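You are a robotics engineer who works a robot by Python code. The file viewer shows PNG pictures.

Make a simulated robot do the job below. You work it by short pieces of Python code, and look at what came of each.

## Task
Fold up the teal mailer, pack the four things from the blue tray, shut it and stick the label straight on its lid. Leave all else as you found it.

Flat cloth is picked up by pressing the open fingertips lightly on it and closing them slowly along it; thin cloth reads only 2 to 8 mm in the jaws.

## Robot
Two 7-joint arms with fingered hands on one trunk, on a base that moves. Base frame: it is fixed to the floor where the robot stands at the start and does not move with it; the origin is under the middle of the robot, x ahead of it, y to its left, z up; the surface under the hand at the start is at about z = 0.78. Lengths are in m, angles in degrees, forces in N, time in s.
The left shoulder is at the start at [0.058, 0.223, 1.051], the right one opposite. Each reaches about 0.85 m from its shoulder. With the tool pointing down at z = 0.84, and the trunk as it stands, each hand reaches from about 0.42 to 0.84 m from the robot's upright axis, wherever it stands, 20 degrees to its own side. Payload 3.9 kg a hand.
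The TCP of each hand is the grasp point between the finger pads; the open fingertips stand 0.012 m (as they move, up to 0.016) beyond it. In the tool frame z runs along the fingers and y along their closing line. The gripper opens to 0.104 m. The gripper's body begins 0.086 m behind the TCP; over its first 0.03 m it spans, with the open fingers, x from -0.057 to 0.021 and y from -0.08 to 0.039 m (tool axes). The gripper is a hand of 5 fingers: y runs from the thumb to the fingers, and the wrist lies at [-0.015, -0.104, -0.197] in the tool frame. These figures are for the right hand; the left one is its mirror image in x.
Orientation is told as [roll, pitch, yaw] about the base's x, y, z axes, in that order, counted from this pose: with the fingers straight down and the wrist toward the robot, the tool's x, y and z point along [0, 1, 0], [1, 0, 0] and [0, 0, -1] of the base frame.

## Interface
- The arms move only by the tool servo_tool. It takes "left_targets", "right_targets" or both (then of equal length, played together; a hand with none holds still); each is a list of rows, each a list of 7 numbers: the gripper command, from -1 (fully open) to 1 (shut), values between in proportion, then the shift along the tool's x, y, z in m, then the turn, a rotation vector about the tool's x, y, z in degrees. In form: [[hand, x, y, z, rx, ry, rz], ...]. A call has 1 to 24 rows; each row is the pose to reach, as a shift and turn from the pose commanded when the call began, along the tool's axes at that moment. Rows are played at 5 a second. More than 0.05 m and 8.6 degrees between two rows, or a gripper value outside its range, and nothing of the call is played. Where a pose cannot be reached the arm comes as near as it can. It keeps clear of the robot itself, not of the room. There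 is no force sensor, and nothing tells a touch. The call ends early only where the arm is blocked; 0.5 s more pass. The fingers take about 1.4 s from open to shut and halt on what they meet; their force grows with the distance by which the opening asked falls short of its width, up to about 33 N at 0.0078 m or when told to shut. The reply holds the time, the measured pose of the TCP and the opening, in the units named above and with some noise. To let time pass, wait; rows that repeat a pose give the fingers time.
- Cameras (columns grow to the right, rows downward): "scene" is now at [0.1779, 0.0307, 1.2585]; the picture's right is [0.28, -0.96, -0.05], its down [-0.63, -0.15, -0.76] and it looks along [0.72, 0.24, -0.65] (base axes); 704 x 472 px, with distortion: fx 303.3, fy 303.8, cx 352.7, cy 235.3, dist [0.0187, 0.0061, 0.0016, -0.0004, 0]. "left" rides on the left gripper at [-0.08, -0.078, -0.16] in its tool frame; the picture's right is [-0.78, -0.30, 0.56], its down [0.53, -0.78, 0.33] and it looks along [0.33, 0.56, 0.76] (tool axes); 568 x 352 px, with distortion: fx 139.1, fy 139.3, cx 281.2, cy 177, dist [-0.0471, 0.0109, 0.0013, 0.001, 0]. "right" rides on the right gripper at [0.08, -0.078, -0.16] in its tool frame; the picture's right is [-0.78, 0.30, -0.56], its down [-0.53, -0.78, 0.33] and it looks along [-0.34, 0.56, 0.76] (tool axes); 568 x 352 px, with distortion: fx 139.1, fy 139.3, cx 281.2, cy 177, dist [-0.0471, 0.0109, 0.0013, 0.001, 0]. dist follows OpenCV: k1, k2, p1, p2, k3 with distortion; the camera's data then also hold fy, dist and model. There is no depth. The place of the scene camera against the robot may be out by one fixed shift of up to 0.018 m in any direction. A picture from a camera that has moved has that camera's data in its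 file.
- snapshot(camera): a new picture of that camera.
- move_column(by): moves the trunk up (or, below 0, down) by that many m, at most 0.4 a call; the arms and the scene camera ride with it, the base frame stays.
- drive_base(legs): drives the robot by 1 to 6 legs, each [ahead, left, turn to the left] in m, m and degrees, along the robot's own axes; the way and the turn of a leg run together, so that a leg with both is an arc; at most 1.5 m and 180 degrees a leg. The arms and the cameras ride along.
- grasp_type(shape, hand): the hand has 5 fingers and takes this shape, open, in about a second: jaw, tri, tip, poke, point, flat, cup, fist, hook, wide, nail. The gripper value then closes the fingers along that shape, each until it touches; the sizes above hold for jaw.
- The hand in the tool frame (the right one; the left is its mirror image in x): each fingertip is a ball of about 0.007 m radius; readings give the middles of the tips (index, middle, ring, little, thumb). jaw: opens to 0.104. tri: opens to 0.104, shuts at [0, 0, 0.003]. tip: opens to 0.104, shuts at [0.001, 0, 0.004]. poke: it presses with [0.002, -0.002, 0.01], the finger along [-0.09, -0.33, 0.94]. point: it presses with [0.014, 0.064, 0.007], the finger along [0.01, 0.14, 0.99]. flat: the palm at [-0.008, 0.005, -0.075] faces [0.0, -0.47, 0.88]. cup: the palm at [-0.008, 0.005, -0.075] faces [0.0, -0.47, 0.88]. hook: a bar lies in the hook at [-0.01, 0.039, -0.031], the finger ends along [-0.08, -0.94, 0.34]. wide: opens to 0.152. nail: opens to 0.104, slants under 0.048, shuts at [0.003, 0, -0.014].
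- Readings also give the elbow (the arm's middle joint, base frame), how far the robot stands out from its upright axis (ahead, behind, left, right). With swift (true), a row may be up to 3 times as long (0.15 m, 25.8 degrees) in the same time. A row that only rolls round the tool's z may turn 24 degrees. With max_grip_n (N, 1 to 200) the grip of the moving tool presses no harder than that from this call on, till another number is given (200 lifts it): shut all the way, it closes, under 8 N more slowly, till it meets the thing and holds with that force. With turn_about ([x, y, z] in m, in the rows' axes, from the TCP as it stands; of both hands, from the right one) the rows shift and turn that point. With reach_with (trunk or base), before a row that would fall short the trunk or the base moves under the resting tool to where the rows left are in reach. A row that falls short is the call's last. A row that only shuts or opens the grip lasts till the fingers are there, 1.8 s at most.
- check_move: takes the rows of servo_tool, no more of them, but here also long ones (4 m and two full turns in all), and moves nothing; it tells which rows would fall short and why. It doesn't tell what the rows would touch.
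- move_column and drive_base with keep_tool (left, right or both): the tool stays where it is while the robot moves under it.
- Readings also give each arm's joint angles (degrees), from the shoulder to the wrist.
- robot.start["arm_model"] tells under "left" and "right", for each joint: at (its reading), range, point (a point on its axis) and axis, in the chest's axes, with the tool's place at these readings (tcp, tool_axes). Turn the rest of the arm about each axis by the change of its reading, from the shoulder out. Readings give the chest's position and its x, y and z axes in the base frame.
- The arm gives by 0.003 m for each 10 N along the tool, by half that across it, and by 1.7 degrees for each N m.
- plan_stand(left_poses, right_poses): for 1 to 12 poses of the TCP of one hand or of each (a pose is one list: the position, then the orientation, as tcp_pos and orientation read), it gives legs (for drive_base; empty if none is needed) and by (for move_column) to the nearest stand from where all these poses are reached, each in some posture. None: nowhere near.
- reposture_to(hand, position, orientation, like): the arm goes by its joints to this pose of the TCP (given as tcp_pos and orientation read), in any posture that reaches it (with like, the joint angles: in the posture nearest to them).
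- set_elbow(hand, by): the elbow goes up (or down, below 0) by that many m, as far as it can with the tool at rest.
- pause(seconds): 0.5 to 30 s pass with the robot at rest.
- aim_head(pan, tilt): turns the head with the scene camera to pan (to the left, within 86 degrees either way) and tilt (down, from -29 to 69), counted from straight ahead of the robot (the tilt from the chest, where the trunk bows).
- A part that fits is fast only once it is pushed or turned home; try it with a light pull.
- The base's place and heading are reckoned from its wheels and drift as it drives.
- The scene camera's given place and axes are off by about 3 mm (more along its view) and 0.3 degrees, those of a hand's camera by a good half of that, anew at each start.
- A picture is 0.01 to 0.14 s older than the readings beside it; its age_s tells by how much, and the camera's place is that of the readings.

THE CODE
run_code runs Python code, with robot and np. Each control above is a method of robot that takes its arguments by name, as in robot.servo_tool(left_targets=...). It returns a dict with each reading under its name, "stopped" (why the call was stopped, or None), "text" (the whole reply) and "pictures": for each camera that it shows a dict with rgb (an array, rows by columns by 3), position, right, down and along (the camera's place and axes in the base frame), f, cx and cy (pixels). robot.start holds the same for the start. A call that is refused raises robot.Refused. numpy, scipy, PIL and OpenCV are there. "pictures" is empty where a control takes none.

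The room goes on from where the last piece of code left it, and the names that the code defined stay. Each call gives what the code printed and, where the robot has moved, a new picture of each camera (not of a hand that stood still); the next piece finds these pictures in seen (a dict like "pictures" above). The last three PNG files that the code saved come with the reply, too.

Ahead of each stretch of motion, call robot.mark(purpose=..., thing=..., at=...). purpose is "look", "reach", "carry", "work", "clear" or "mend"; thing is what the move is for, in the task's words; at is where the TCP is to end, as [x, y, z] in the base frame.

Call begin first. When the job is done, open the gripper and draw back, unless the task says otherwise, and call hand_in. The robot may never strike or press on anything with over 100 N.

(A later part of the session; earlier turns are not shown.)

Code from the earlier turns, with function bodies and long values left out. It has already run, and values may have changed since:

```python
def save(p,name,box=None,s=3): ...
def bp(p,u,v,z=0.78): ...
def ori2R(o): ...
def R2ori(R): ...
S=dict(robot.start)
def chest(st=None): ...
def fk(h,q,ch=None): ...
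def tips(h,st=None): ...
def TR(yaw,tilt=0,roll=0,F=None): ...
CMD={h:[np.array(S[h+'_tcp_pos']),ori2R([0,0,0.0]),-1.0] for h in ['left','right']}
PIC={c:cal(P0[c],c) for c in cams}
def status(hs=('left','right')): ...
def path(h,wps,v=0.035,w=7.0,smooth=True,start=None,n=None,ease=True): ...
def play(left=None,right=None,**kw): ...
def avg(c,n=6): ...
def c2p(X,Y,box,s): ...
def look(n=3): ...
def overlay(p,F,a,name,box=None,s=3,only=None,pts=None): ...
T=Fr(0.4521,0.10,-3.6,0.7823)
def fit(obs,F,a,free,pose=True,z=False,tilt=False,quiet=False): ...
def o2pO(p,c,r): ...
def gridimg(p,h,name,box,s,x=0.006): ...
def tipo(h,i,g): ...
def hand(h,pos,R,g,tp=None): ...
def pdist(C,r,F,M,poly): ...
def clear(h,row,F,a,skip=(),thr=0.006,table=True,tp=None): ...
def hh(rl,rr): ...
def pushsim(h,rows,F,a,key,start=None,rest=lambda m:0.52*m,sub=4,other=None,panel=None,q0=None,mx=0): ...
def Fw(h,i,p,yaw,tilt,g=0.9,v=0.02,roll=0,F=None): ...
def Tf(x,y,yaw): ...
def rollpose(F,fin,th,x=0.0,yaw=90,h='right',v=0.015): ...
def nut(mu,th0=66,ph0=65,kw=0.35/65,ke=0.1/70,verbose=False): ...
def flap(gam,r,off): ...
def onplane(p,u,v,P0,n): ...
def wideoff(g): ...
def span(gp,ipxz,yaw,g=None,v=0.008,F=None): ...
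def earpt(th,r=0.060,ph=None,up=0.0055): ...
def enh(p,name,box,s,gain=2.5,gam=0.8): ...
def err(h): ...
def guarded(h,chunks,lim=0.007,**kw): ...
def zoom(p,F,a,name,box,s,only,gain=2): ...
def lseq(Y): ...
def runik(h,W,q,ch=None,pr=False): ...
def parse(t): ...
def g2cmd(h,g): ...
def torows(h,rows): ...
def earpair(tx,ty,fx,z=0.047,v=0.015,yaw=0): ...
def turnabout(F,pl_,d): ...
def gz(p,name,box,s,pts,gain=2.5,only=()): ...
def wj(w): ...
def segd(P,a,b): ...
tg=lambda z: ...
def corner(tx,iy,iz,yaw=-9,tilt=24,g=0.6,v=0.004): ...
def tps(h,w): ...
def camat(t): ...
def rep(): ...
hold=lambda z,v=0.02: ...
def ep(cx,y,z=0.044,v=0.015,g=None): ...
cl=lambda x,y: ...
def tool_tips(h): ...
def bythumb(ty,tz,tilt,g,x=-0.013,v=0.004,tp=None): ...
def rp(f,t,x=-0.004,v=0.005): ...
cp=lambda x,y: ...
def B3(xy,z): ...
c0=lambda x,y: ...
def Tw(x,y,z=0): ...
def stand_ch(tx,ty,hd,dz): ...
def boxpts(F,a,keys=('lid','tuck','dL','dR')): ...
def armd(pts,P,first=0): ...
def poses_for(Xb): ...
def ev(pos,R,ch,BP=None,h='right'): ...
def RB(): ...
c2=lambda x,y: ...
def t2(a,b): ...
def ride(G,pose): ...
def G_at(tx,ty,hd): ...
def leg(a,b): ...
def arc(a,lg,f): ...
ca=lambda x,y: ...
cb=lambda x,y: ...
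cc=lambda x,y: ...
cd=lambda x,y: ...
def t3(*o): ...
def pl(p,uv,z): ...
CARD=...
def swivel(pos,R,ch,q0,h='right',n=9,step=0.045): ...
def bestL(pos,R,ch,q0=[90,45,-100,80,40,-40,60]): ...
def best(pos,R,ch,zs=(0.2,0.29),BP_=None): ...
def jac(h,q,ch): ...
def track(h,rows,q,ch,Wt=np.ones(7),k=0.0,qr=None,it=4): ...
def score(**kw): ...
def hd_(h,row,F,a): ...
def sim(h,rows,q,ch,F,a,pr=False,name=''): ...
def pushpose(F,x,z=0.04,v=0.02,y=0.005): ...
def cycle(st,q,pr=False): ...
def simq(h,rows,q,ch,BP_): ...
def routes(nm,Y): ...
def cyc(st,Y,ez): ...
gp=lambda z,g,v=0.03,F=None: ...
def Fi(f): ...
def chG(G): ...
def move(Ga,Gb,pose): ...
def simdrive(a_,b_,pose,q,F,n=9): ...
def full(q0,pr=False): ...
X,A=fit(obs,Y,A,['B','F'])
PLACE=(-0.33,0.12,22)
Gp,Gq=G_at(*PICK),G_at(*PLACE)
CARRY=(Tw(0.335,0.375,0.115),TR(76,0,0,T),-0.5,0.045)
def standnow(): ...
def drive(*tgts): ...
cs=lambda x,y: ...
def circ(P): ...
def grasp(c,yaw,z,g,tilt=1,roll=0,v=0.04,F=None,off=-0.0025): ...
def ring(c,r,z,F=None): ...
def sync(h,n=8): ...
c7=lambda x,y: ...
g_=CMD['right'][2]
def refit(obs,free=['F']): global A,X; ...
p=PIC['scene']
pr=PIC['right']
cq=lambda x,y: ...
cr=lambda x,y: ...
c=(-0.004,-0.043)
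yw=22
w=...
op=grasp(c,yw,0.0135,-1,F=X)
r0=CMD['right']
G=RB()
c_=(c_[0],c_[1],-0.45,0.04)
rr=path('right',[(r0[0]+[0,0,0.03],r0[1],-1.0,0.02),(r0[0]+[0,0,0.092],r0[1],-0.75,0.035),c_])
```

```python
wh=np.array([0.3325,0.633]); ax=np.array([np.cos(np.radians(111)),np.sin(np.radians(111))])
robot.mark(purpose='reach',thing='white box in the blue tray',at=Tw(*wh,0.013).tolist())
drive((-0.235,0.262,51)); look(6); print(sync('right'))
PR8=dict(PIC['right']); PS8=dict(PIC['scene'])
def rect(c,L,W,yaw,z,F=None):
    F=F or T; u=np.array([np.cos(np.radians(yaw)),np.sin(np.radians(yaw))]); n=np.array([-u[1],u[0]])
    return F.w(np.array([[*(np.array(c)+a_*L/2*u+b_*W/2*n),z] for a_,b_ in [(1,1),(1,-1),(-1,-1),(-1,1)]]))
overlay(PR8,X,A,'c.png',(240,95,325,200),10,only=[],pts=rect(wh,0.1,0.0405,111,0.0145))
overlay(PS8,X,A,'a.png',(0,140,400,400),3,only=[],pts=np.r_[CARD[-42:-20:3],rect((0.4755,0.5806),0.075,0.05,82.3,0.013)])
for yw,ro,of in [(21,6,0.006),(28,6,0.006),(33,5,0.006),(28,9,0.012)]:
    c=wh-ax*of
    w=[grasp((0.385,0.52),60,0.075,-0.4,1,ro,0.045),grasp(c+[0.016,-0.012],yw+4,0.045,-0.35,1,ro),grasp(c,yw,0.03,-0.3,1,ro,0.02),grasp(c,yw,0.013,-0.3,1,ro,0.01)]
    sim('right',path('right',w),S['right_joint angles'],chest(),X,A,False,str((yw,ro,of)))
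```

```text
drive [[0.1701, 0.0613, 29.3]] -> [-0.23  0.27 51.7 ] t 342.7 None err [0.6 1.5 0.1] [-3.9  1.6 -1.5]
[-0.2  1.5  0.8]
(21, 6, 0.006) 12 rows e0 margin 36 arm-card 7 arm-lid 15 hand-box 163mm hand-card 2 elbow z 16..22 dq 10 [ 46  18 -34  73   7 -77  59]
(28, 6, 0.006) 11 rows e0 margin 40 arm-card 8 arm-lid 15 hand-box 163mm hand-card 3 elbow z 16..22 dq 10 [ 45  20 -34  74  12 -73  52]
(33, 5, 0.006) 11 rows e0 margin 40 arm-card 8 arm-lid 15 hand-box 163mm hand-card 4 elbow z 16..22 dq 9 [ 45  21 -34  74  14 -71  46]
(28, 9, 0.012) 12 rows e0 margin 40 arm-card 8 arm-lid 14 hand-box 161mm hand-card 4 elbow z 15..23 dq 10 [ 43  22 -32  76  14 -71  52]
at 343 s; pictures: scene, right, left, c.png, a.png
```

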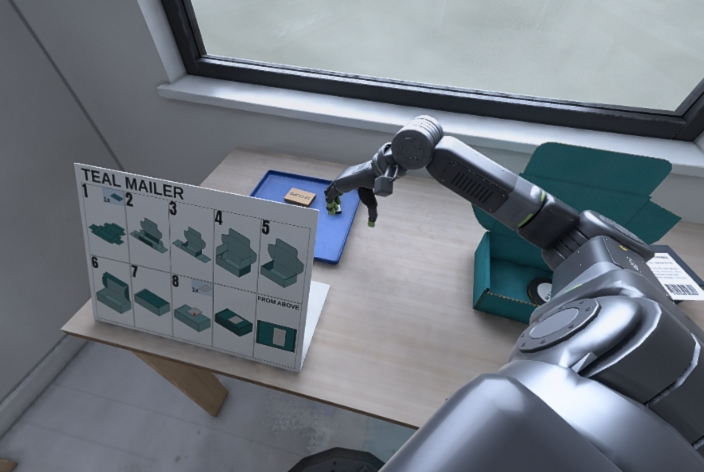

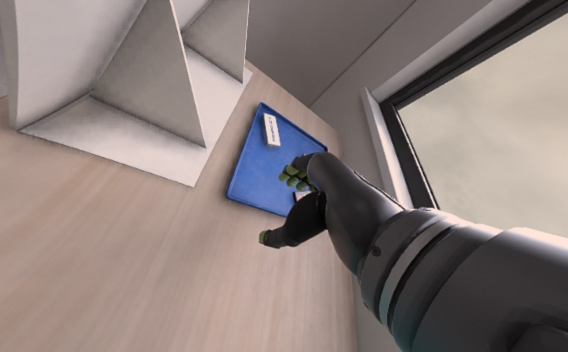

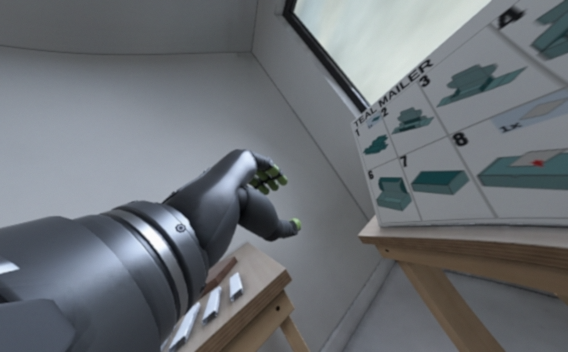

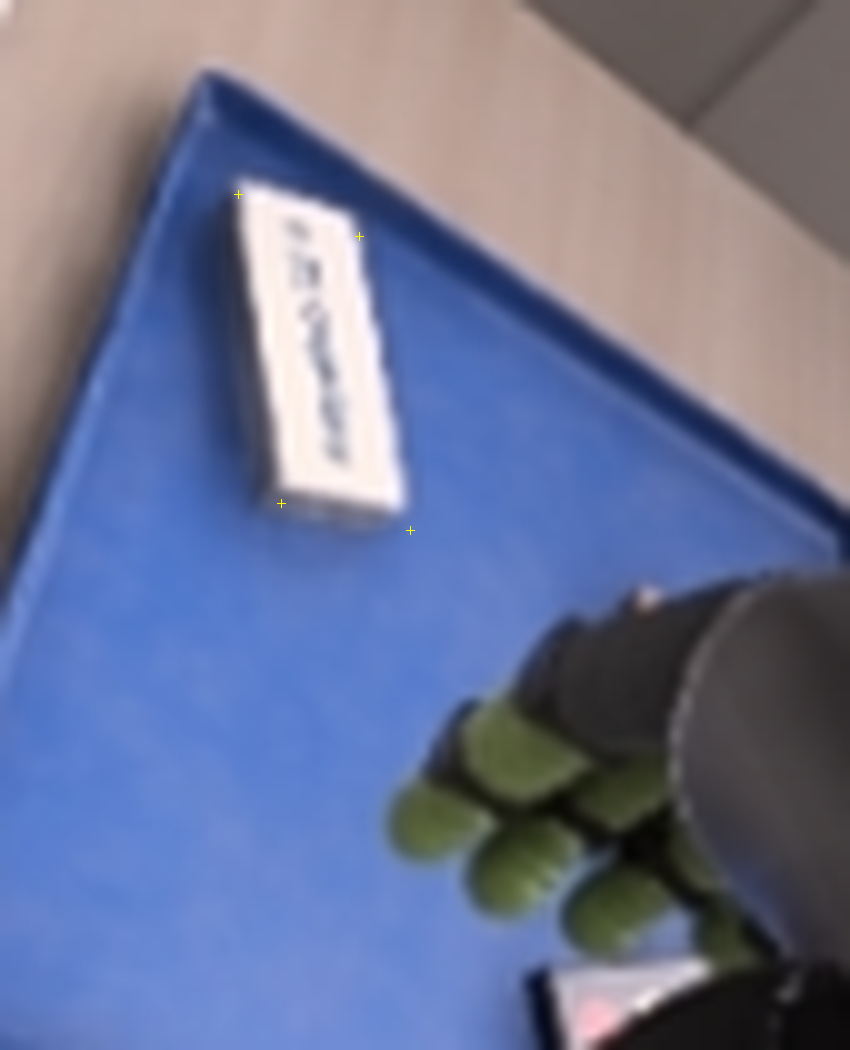

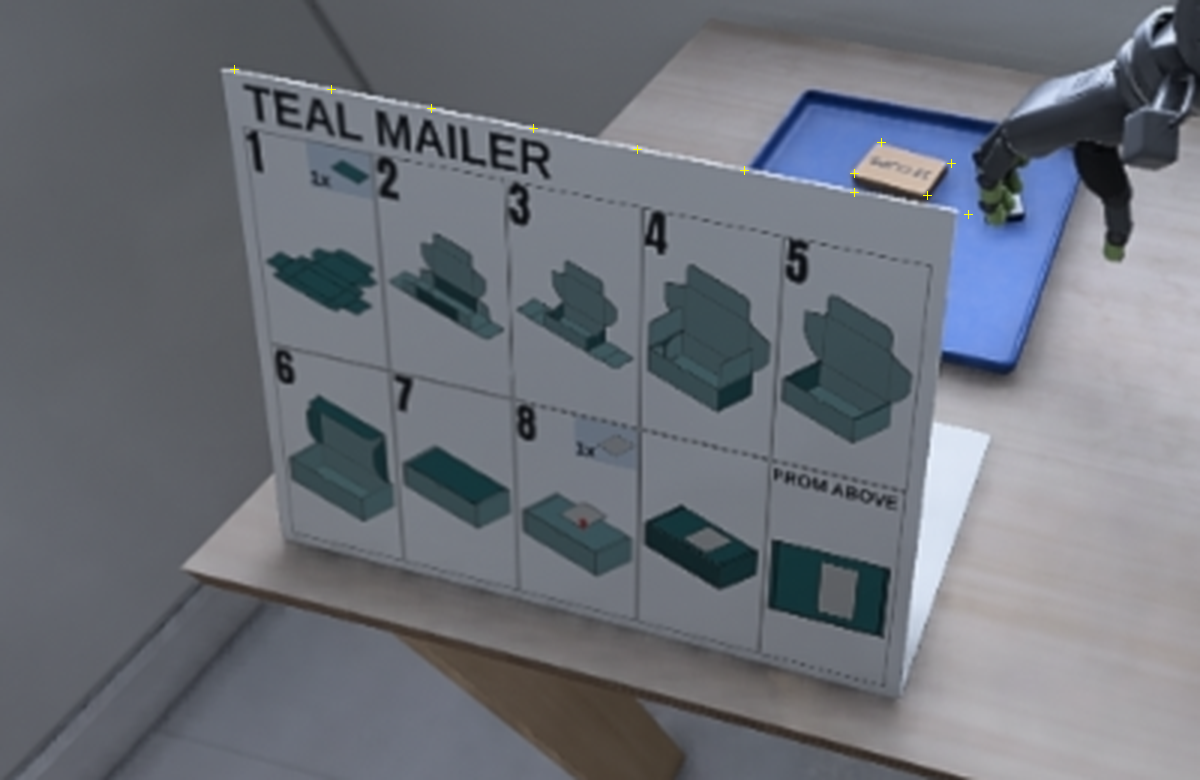

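```python
cr=lambda x,y:c2p(x,y,(240,95),10)
W=np.array([pl(PR8,cr(*q),0.0175) for q in [(238,179),(355,216),(407,512),(279,487)]]); wh=W.mean(0); print(wh,np.degrees(np.arctan2(*(W[0]-W[3]+W[1]-W[2])[::-1])).round(1))
yw,ro=32,7; c=wh-ax*0.009
w=[grasp((0.39,0.52),62,0.07,-0.4,1,ro,0.04),grasp(c+[0.022,-0.016],yw+6,0.043,-0.35,1,ro,0.03),grasp(c+[0.002,-0.002],yw,0.033,-0.3,1,ro,0.015)]
rr=path('right',w); sim('right',rr,S['right_joint angles'],chest(),X,A,True,'white')
play(right=rr[:6]); pts=fk('right',S['right_joint angles'])[2]; print('mid',armd(pts,CARD),S['right_joint angles'])
q=sim('right',rr[6:],S['right_joint angles'],chest(),X,A,False,'rest')
if armd(jac('right',q,chest())[2],CARD)>0.075:
    play(right=rr[6:]); status(['right']); look(6)
    print(armd(fk('right',S['right_joint angles'])[2],CARD)); tp=tips('right'); print(T.l(tp).round(4)); dn=tp.copy(); dn[:,2]=0.7823+0.009
    overlay(PIC['right'],X,A,'c.png',(215,130,345,275),7,only=[],pts=np.r_[rect(wh,0.1,0.0405,111,0.0145),dn])
    save(PIC['scene'],'a.png',(200,100,450,300),4)
```

```text
[0.330175 0.6386  ] 110.9
[0.341 0.421 0.109] [ 26  59 -15 104  69 -70  -5] e0 m40 arm-card 18 arm-lid 15 hand-box 160 hand-card 6 elbowz 23 dL
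[0.357 0.454 0.096] [ 32  53 -19  98  63 -70  -1] e0 m45 arm-card 18 arm-lid 14 hand-box 174 hand-card 6 elbowz 21 dL
[0.372 0.487 0.083] [ 37  48 -22  90  58 -69   2] e0 m46 arm-card 18 arm-lid 15 hand-box 193 hand-card 8 elbowz 20 dL
[0.387 0.52  0.07 ] [ 41  42 -24  82  54 -68   4] e0 m47 arm-card 18 arm-lid 16 hand-box 216 hand-card 10 elbowz 19 dL
[0.379 0.547 0.063] [ 43  38 -26  82  45 -68  14] e0 m47 arm-card 15 arm-lid 18 hand-box 247 hand-card 9 elbowz 18 dL
[0.369 0.573 0.055] [ 44  34 -28  81  37 -68  24] e0 m47 arm-card 13 arm-lid 20 hand-box 280 hand-card 8 elbowz 18 dL
[0.36  0.599 0.048] [ 45  29 -30  79  28 -70  33] e0 m45 arm-card 11 arm-lid 23 hand-box 316 hand-card 7 elbowz 17 dL
[0.35  0.619 0.041] [ 46  25 -32  77  22 -71  40] e0 m44 arm-card 9 arm-lid 25 hand-box 345 hand-card 6 elbowz 17 dL
[0.339 0.627 0.035] [ 46  22 -32  77  18 -73  45] e0 m42 arm-card 9 arm-lid 26 hand-box 361 hand-card 4 elbowz 16 dL
[0.334 0.63  0.033] [ 46  21 -33  76  16 -73  47] e0 m42 arm-card 8 arm-lid 26 hand-box 368 hand-card 4 elbowz 16 dL
white 10 rows e0 margin 40 arm-card 8 arm-lid 14 hand-box 160mm hand-card 4 elbow z 16..23 dq 10 [ 46  21 -33  76  16 -73  47]
mid 0.12699166243952248 [42.9, 33.8, -27.5, 82.6, 36.2, -68.8, 24.4]
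rest 4 rows e0 margin 41 arm-card 8 arm-lid 23 hand-box 316mm hand-card 4 elbow z 16..17 dq 7 [ 45  21 -32  77  15 -74  47]
right B [0.3847 0.5415 0.0367] ori [7.2, -1.1, 28.4] err [0.3 0.9 1.4] 0.2 deg w 0.0674 jaw q [45.1, 21.5, -31.6, 77.9, 15.4, -73.9, 46.6]
t 345.6 stopped None chest [0.2283, 0.3734, 1.1597]
0.08120890629358186
[[0.3658 0.6583 0.0327]
 [0.3751 0.6439 0.0297]
 [0.3844 0.6307 0.0316]
 [0.3928 0.6164 0.0431]
 [0.299  0.6097 0.0301]]
at 346 s; pictures: scene, right, c.png, a.png
```

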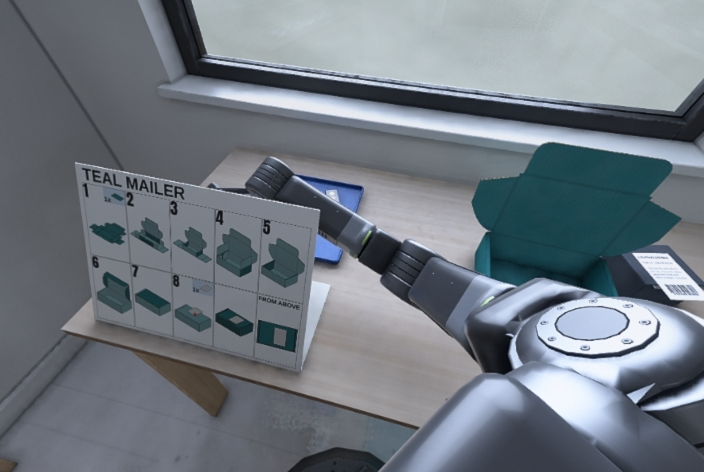

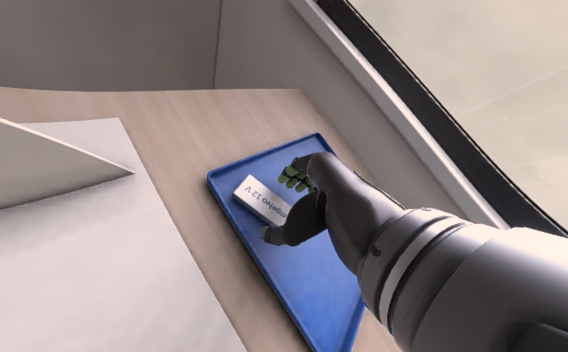

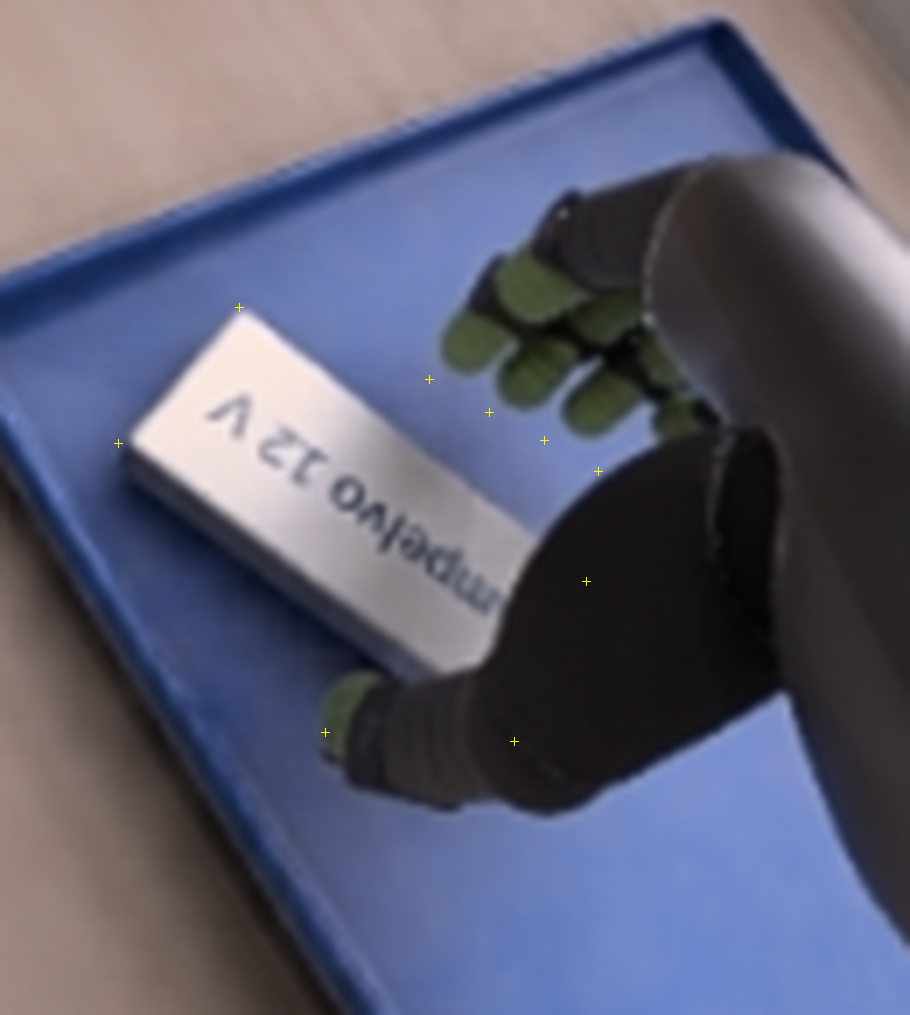

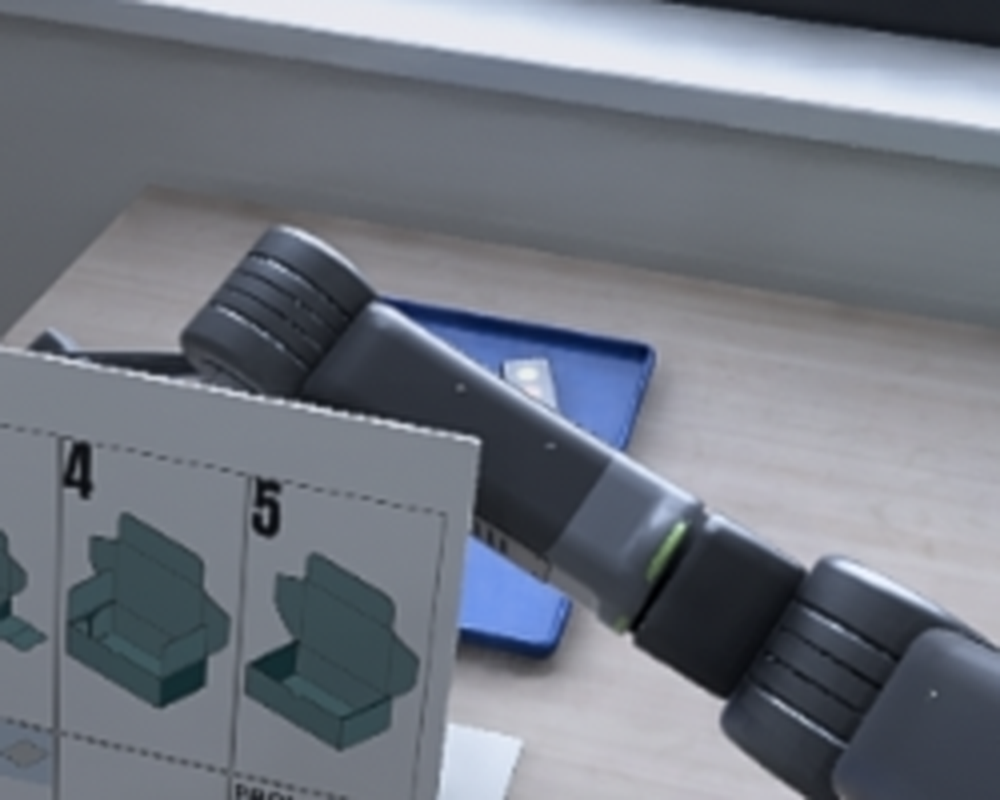

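```python
r0=CMD['right']; pz=r0[0]+T.R@np.array([0.002,0.0005,-0.0205])
rr=path('right',[(pz,r0[1],-0.18,0.008)],n=3,ease=False)
play(right=rr+[(pz,r0[1],0.6)],max_grip_n=14); status(['right']); print(S['right_fingertips']); print(T.l(tips('right')).round(4))
_=avg('right',6); overlay(PIC['right'],X,A,'b.png',(215,130,345,275),6,only=[],pts=rect(wh,0.1,0.0405,111,0.0145))
if 0.034<S['right_width']<0.05:
    robot.mark(purpose='carry',thing='white box',at=X.w((0,0.055,0.013)).tolist())
    g_=0.6; play(right=path('right',[(pz+T.R@np.array([0.004,-0.002,0.012]),r0[1],g_,0.008),(pz+T.R@np.array([0.018,-0.012,0.028]),TR(yw+4,1,ro,T),g_,0.012)],n=4))
    print(S['right_width'],S['right_fingertips']); _=avg('right',8); save(PIC['right'],'c.png',(215,130,345,275),6)
```

```text
right B [0.3857 0.5407 0.0171] ori [7.1, -1.2, 28.5] err [-0.6  0.   2.3] 0.2 deg w 0.039 jaw q [44.0, 20.9, -31.9, 75.4, 14.5, -70.7, 46.6]
t 347.4 stopped None chest [0.2266, 0.374, 1.1589]
[[0.0059, 0.0257, 0.0041], [-0.0111, 0.025, 0.0027], [-0.0272, 0.0232, -0.0001], [-0.0425, 0.024, -0.0113], [0.0001, -0.0271, 0.0019]]
[[0.3539 0.6499 0.012 ]
 [0.3624 0.6351 0.0113]
 [0.3695 0.6203 0.012 ]
 [0.3788 0.6066 0.0213]
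 [0.3124 0.6167 0.0124]]
0.0341 [[0.0059, 0.0243, 0.0038], [-0.0111, 0.0244, 0.004], [-0.0277, 0.0215, 0.0003], [-0.0425, 0.0204, -0.0121], [-0.0003, -0.0258, 0.0034]]
at 349 s; pictures: scene, right, b.png, c.png
```

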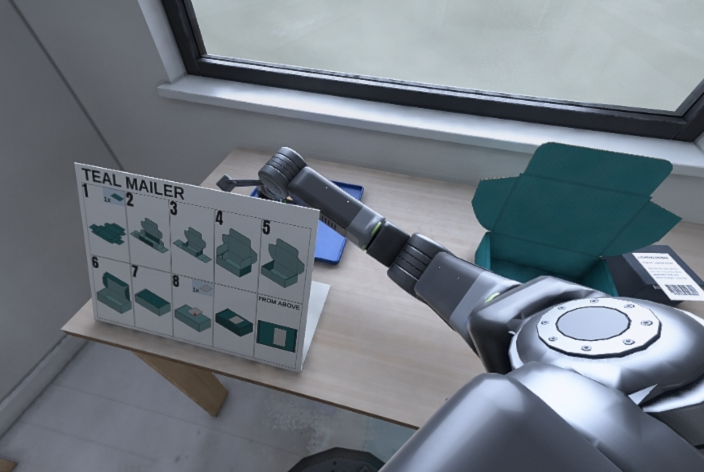

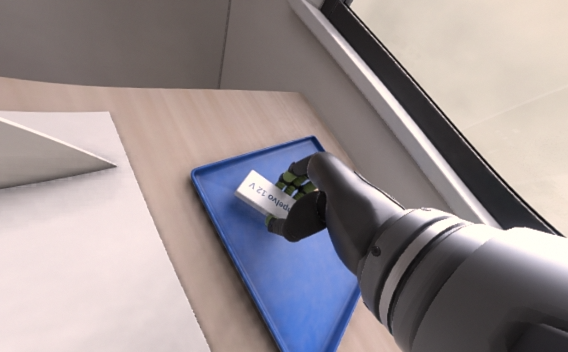

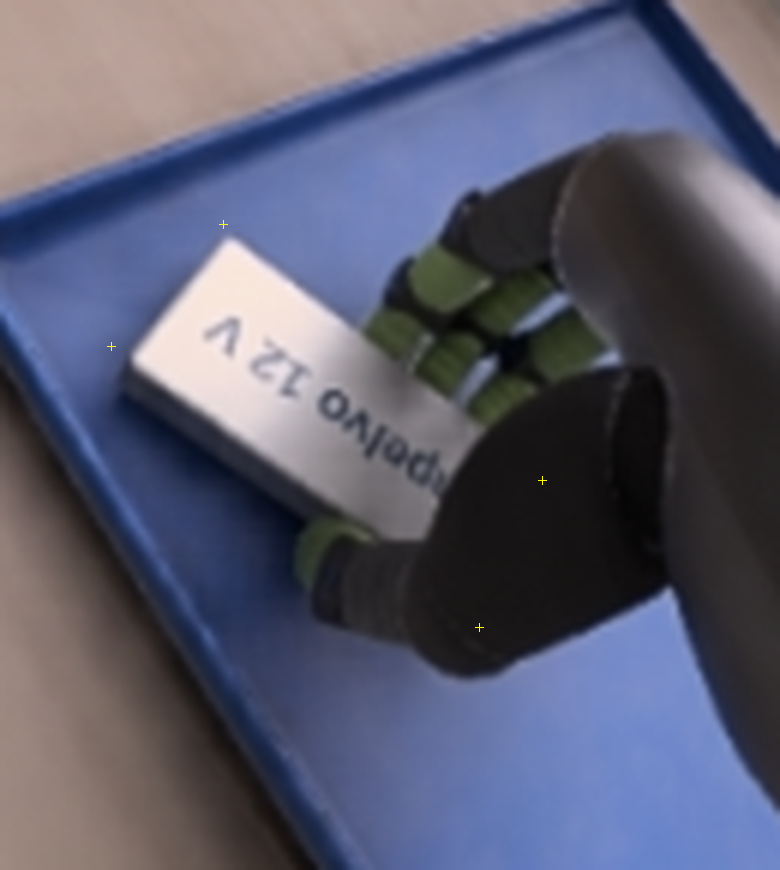

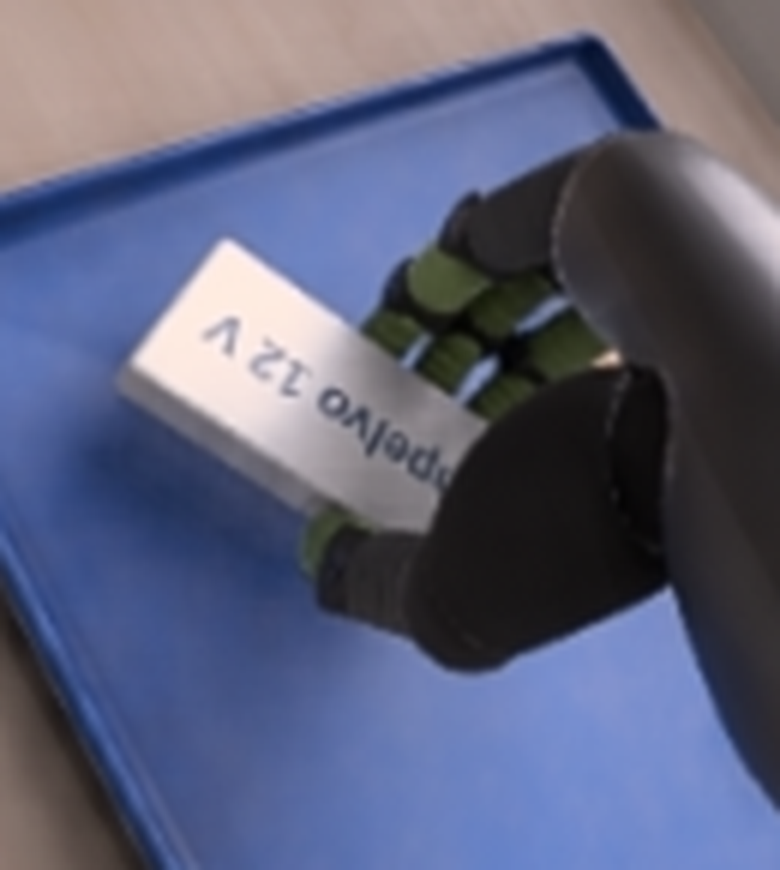

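```python
p=PIC['right']; c6=lambda x,y:c2p(x,y,(215,130),6); tcp=np.array(S['right_tcp_pos']); Rt=ori2R(S['right_orientation'])
E=np.array([bp(p,*c6(*q),tcp[2]-0.0003) for q in [(226,238),(130,362),(480,412),(325,497)]])
u=(E[0]-E[2])/np.linalg.norm(E[0]-E[2])+(E[1]-E[3])/np.linalg.norm(E[1]-E[3]); u/=np.linalg.norm(u); cen=(E[0]+E[1])/2-0.05*u
dyaw=np.degrees(np.arctan2(u[1],u[0]))-90-S['right_orientation'][2]; offT=Rt.T@(cen-tcp); print('width',np.linalg.norm(E[0]-E[1]).round(4),'dyaw',dyaw.round(1),'centre in tool',offT.round(4))
G=RB(); c_=move(Gp,G,CARRY); c_=(c_[0],TR(R2ori(c_[1])[2]-6,1,ro),g_,0.035)
rr=path('right',[grasp((0.39,0.52),60,0.075,g_,1,ro,0.035),c_]); sim('right',rr,S['right_joint angles'],chest(),X,A,False,'out')
play(right=rr); print(S['right_width'],S['right_joint angles'])
drive(PLACE); look(5); print(S['right_width'])
overlay(PIC['scene'],X,A,'a.png',(200,40,500,300),4,only=['F','B','lid','dL','dR','tuck'])
zoom(PIC['right'],X,A,'c.png',(180,60,440,340),4,['F','iL','iR','B'],2)
```

```text
width 0.0386 dyaw -7.0 centre in tool [0.0052 0.003  0.001 ]
out 9 rows e0 margin 38 arm-card 10 arm-lid 14 hand-box 140mm hand-card 7 elbow z 17..23 dq 9 [ 19  62  -7 106  75 -69  -2]
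0.0341 [18.0, 63.2, -7.4, 106.6, 75.2, -67.5, -1.5]
drive [[-0.1722, -0.0604, -29.7]] -> [-0.33   0.119 21.2  ] t 353.4 None err [-0.  -0.2  1.5] [-5.8  1.9 -1.1]
0.0347
at 353 s; pictures: scene, right, left, a.png, c.png
```

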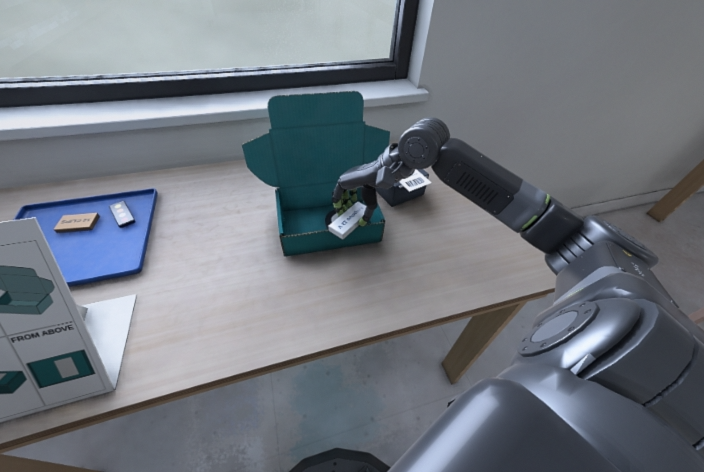

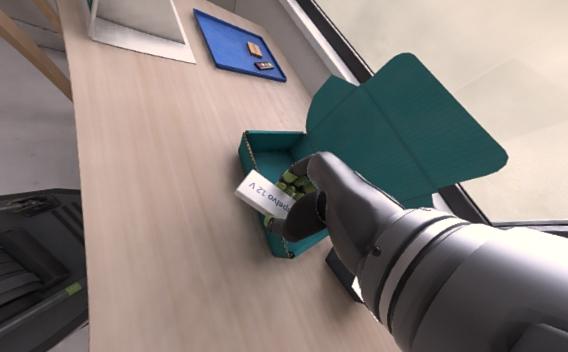

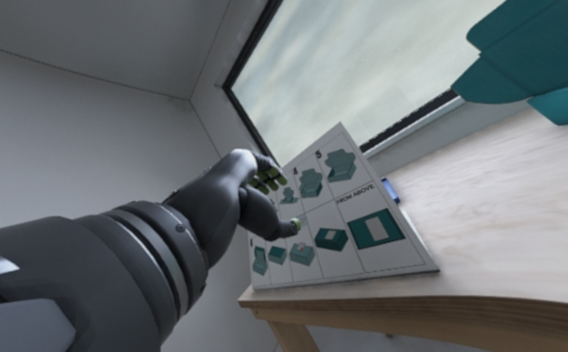

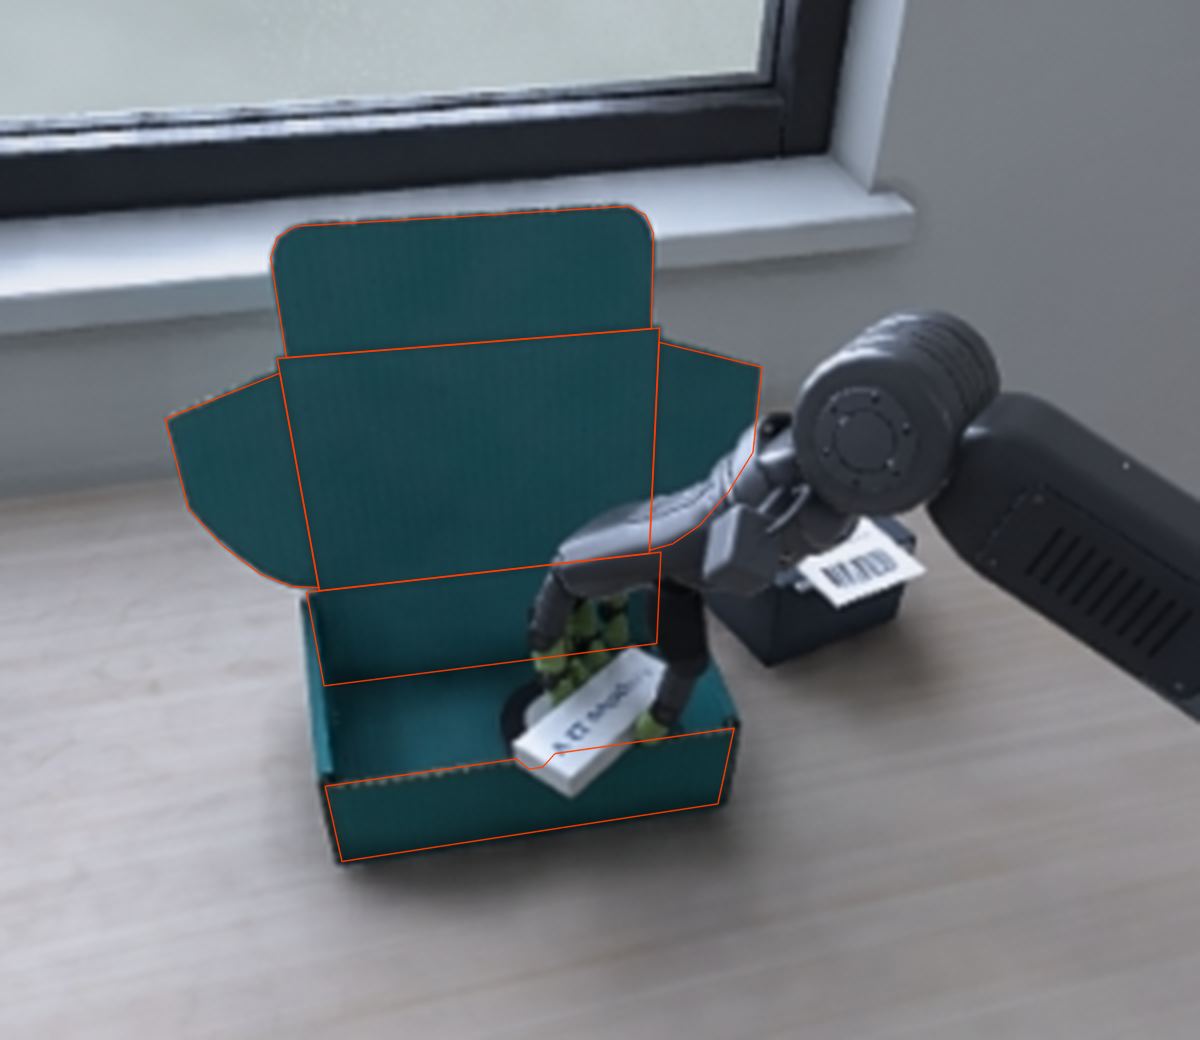

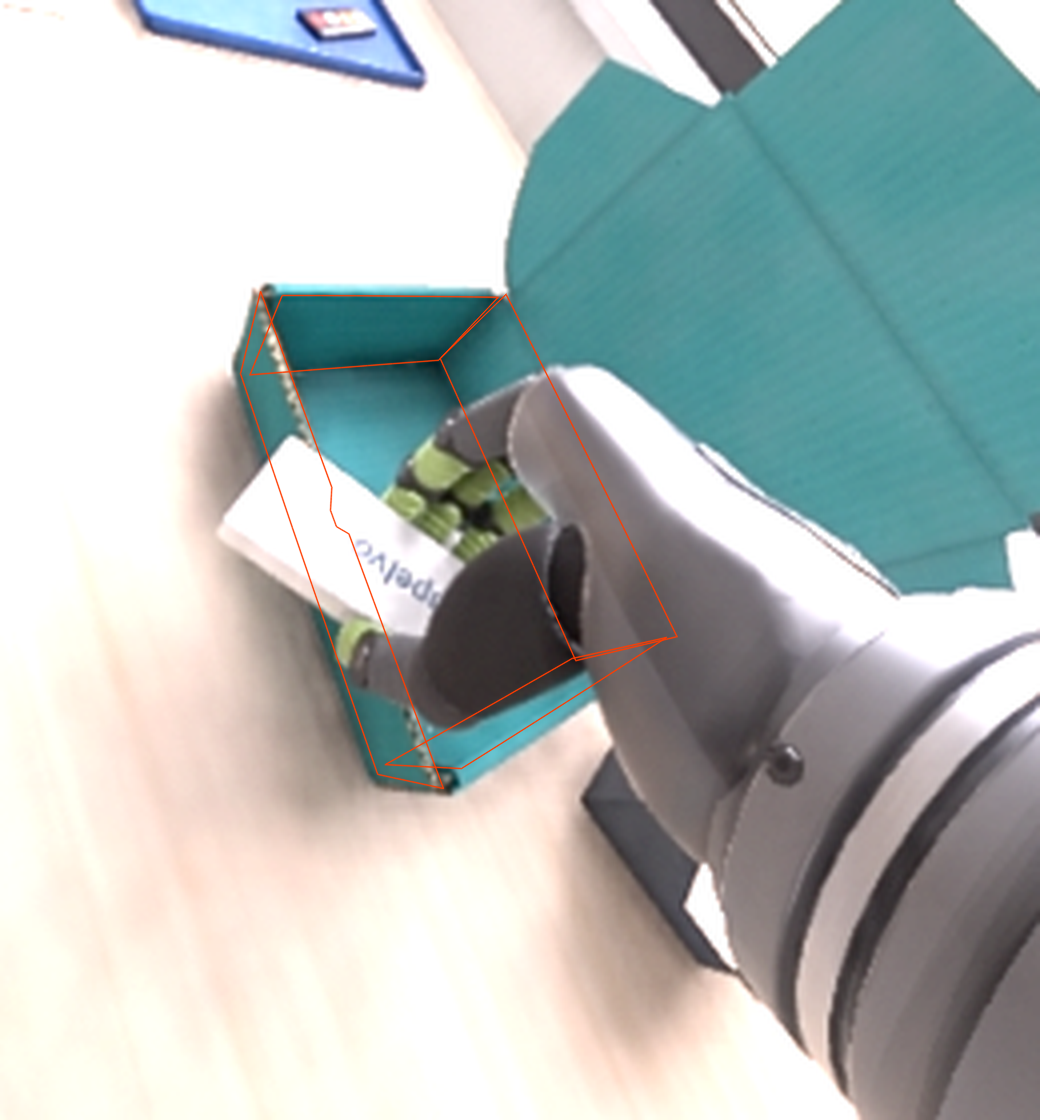

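```python
CMD['right'][0]=CMD['right'][0]+0.7*err('right')
def place(c,yw,z,g,off,roll=0,v=0.03):
    R=TR(yw,1,roll,X); return (X.w((c[0],c[1],z))-(R@off)*np.array([1,1,0]),R,g,v)
cw=(-0.012,0.055); yw=90
w=[place(cw,yw-6,0.112,g_,offT,ro,0.035),place(cw,yw,0.085,g_,offT,ro,0.025),place(cw,yw,0.03,g_,offT,ro,0.025),place(cw,yw,0.0138,g_,offT,ro,0.007)]
rr=path('right',w); sim('right',[r[:2]+(0.3,) for r in rr],S['right_joint angles'],chest(),X,A,False,'place')
op=place(cw,yw,0.0138,0.0,offT,ro); c1=clear('right',op,X,A,thr=0.012); print(c1,clear('right',place(cw,yw,0.06,0.0,offT,ro),X,A,thr=0.012),tps('right',op).round(3))
```

```text
place 12 rows e0 margin 26 arm-card 49 arm-lid 6 hand-box 6mm hand-card 38 elbow z 22..24 dq 11 [ 57  32 -31  42  81 -83 -71]
['base:mid1.00 2', 'lid:wrist 6', 'tuck:wrist 11', 'iL:mid0.56 11', 'table:mid1.00 5'] ['tuck:wrist 9'] [[-0.013  0.085  0.012]
 [ 0.004  0.086  0.009]
 [ 0.021  0.086  0.011]
 [ 0.037  0.085  0.025]
 [-0.007  0.018  0.011]]
at 353 s; pictures: none, as the robot has not moved
```

```python
cw=(-0.005,0.054); yw=74
w=[place(cw,yw-4,0.112,g_,offT,ro,0.035),place(cw,yw,0.085,g_,offT,ro,0.025),place(cw,yw,0.03,g_,offT,ro,0.025),place(cw,yw,0.0138,g_,offT,ro,0.007)]
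rr=path('right',w); sim('right',[r[:2]+(0.3,) for r in rr],S['right_joint angles'],chest(),X,A,False,'place')
op=place(cw,yw,0.0138,0.0,offT,ro); c1=clear('right',op,X,A,thr=0.02); print(c1,tps('right',op).round(3))
if not any(s.startswith(('lid','tuck')) and int(s.split()[-1])<14 for s in c1):
    robot.mark(purpose='carry',thing='white box',at=rr[-1][0].tolist())
    play(right=rr); print(X.l(tips('right')).round(4),(err('right')*1000).round(1)); r0=CMD['right']
    G=RB(); c_=move(Gp,G,CARRY); c_=(c_[0],c_[1],-0.85,0.04)
    robot.mark(purpose='clear',thing='white box',at=c_[0].tolist())
    play(right=[(r0[0],r0[1],0.0)]); print(S['right_width'])
    rr=path('right',[(r0[0]+[0,0,0.03],r0[1],0.0,0.02),(r0[0]+[-0.006,0,0.094],r0[1],-0.1,0.035),c_])
    play(right=rr); look(4); status(['right'])
    overlay(PIC['scene'],X,A,'a.png',(250,140,420,280),6,only=['F'],pts=rect(cw,0.1,0.04,yw+83,0.0145,X))
    zoom(PIC['right'],X,A,'c.png',(200,100,400,300),5,['F'],2.5)
```

```text
place 11 rows e0 margin 34 arm-card 49 arm-lid 8 hand-box 17mm hand-card 38 elbow z 20..23 dq 11 [ 50  36 -28  55  78 -74 -52]
['base:mid1.00 2', 'B:lit0.22 17', 'lid:lit0.00 17', 'eBL:idx0.56 20', 'iL:idx0.56 15', 'table:mid1.00 5'] [[ 0.002  0.083  0.012]
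 [ 0.019  0.079  0.009]
 [ 0.035  0.075  0.011]
 [ 0.051  0.07   0.025]
 [-0.01   0.017  0.011]]
[[-0.0003  0.0777  0.0115]
 [ 0.0159  0.0725  0.0096]
 [ 0.0318  0.0649  0.011 ]
 [ 0.0466  0.0594  0.0217]
 [-0.0077  0.0267  0.0104]] [0.1 2.1 0.6]
0.0548
right B [ 0.05   -0.0632  0.1176] ori [-0.2, -0.1, 46.2] err [-2.2  1.9  0.3] 0.5 deg w 0.0965 jaw q [20.4, 64.6, -11.4, 109.1, 72.3, -67.6, -5.6]
t 359.7 stopped None chest [0.1134, 0.2337, 1.1594]
at 360 s; pictures: scene, right, a.png, c.png
```

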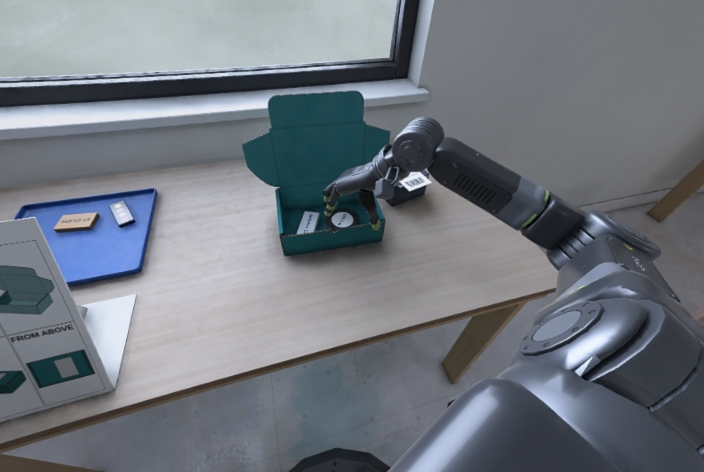

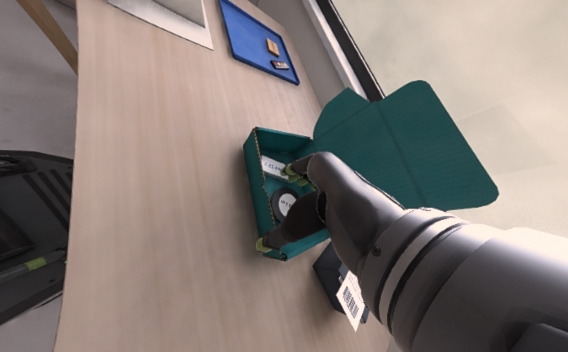

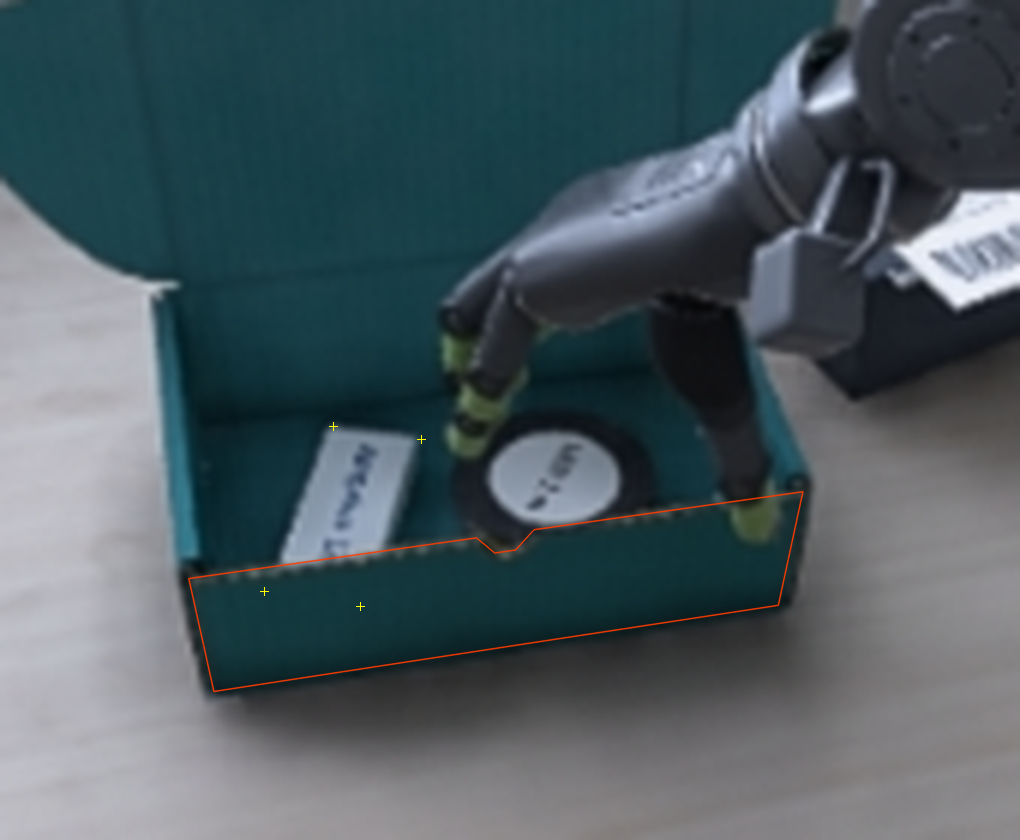

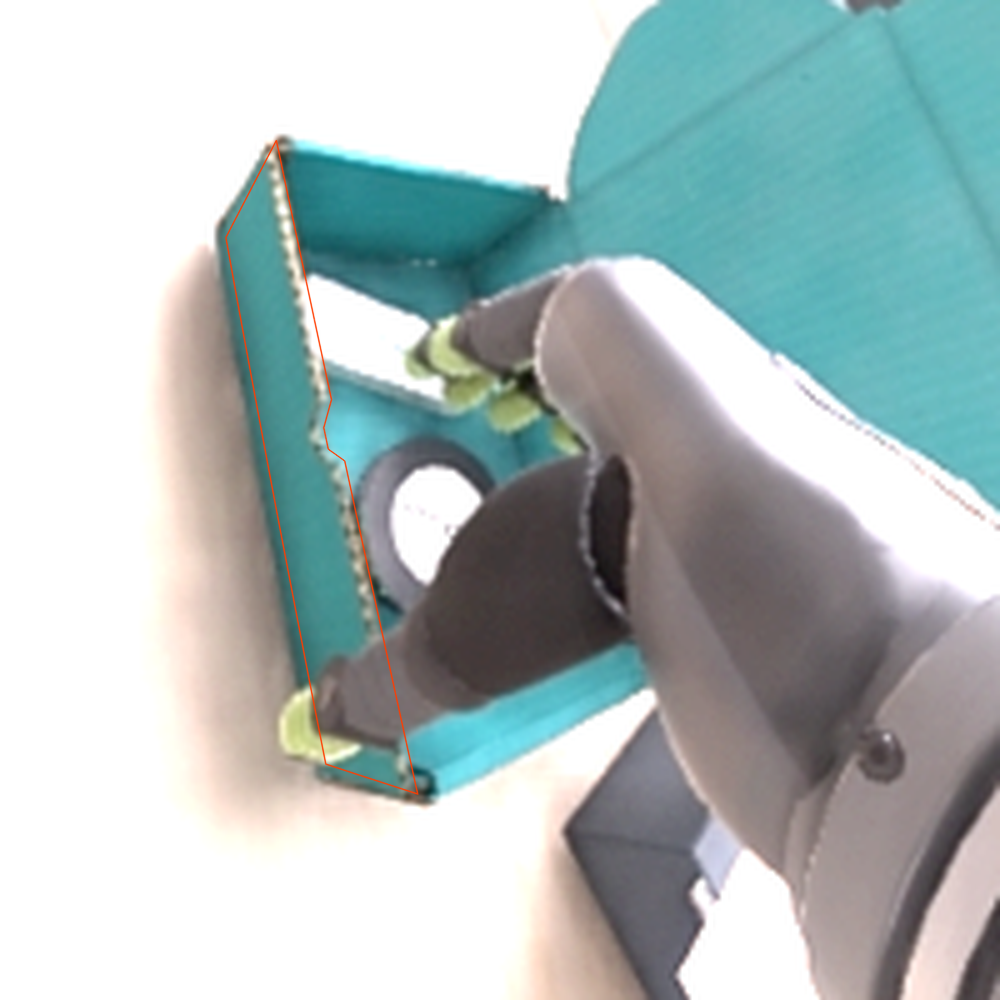

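```python
pad=np.array([0.4755,0.5806])
robot.mark(purpose='reach',thing='tan box in the blue tray',at=Tw(*pad,0.013).tolist())
drive((-0.225,0.33,51)); look(8); print(sync('right'))
PR9=dict(PIC['right']); PS9=dict(PIC['scene'])
palc=np.array([0.4855,0.487])
overlay(PS9,X,A,'a.png',(270,160,380,250),10,only=[],pts=np.r_[rect(pad,0.075,0.05,82.3,0.013),rect(palc,0.091,0.034,23,0.01)])
w=[grasp(pad+[-0.004,-0.012],82,0.05,-0.8,1,-3,0.045),grasp(pad,82,0.034,-0.8,1,-3,0.02)]
rr=path('right',w); sim('right',rr,S['right_joint angles'],chest(),X,A,True,'pad')
```

```text
drive [[0.2116, 0.1094, 29.7]] -> [-0.229  0.328 51.1  ] t 361.9 None err [-0.9  1.8 -0.2] [ 1.   6.4 -1.8]
[-1.2  1.6 -0.7]
[0.349 0.468 0.107] [ 25  61 -15 104  71 -69  -9] e0 m40 arm-card 17 arm-lid 15 hand-box 196 hand-card 5 elbowz 23 dL
[0.377 0.492 0.094] [ 32  56 -19  95  69 -69 -14] e0 m46 arm-card 19 arm-lid 15 hand-box 205 hand-card 8 elbowz 22 dL
[0.405 0.515 0.08 ] [ 38  51 -22  85  67 -69 -21] e0 m46 arm-card 19 arm-lid 15 hand-box 218 hand-card 11 elbowz 21 dL
[0.433 0.539 0.067] [ 44  46 -25  74  66 -68 -27] e0 m47 arm-card 19 arm-lid 16 hand-box 236 hand-card 14 elbowz 21 dL
[0.461 0.562 0.054] [ 51  40 -27  61  65 -66 -35] e0 m49 arm-card 18 arm-lid 18 hand-box 257 hand-card 17 elbowz 22 dL
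[0.471 0.576 0.04 ] [ 54  37 -28  53  65 -64 -40] e0 m51 arm-card 17 arm-lid 20 hand-box 270 hand-card 18 elbowz 22 dL
[0.473 0.581 0.034] [ 54  36 -28  51  65 -63 -41] e0 m49 arm-card 16 arm-lid 20 hand-box 274 hand-card 19 elbowz 22 dL
pad 7 rows e0 margin 40 arm-card 16 arm-lid 15 hand-box 196mm hand-card 5 elbow z 21..23 dq 13 [ 54  36 -28  51  65 -63 -41]
at 362 s; pictures: scene, right, left, a.png
```

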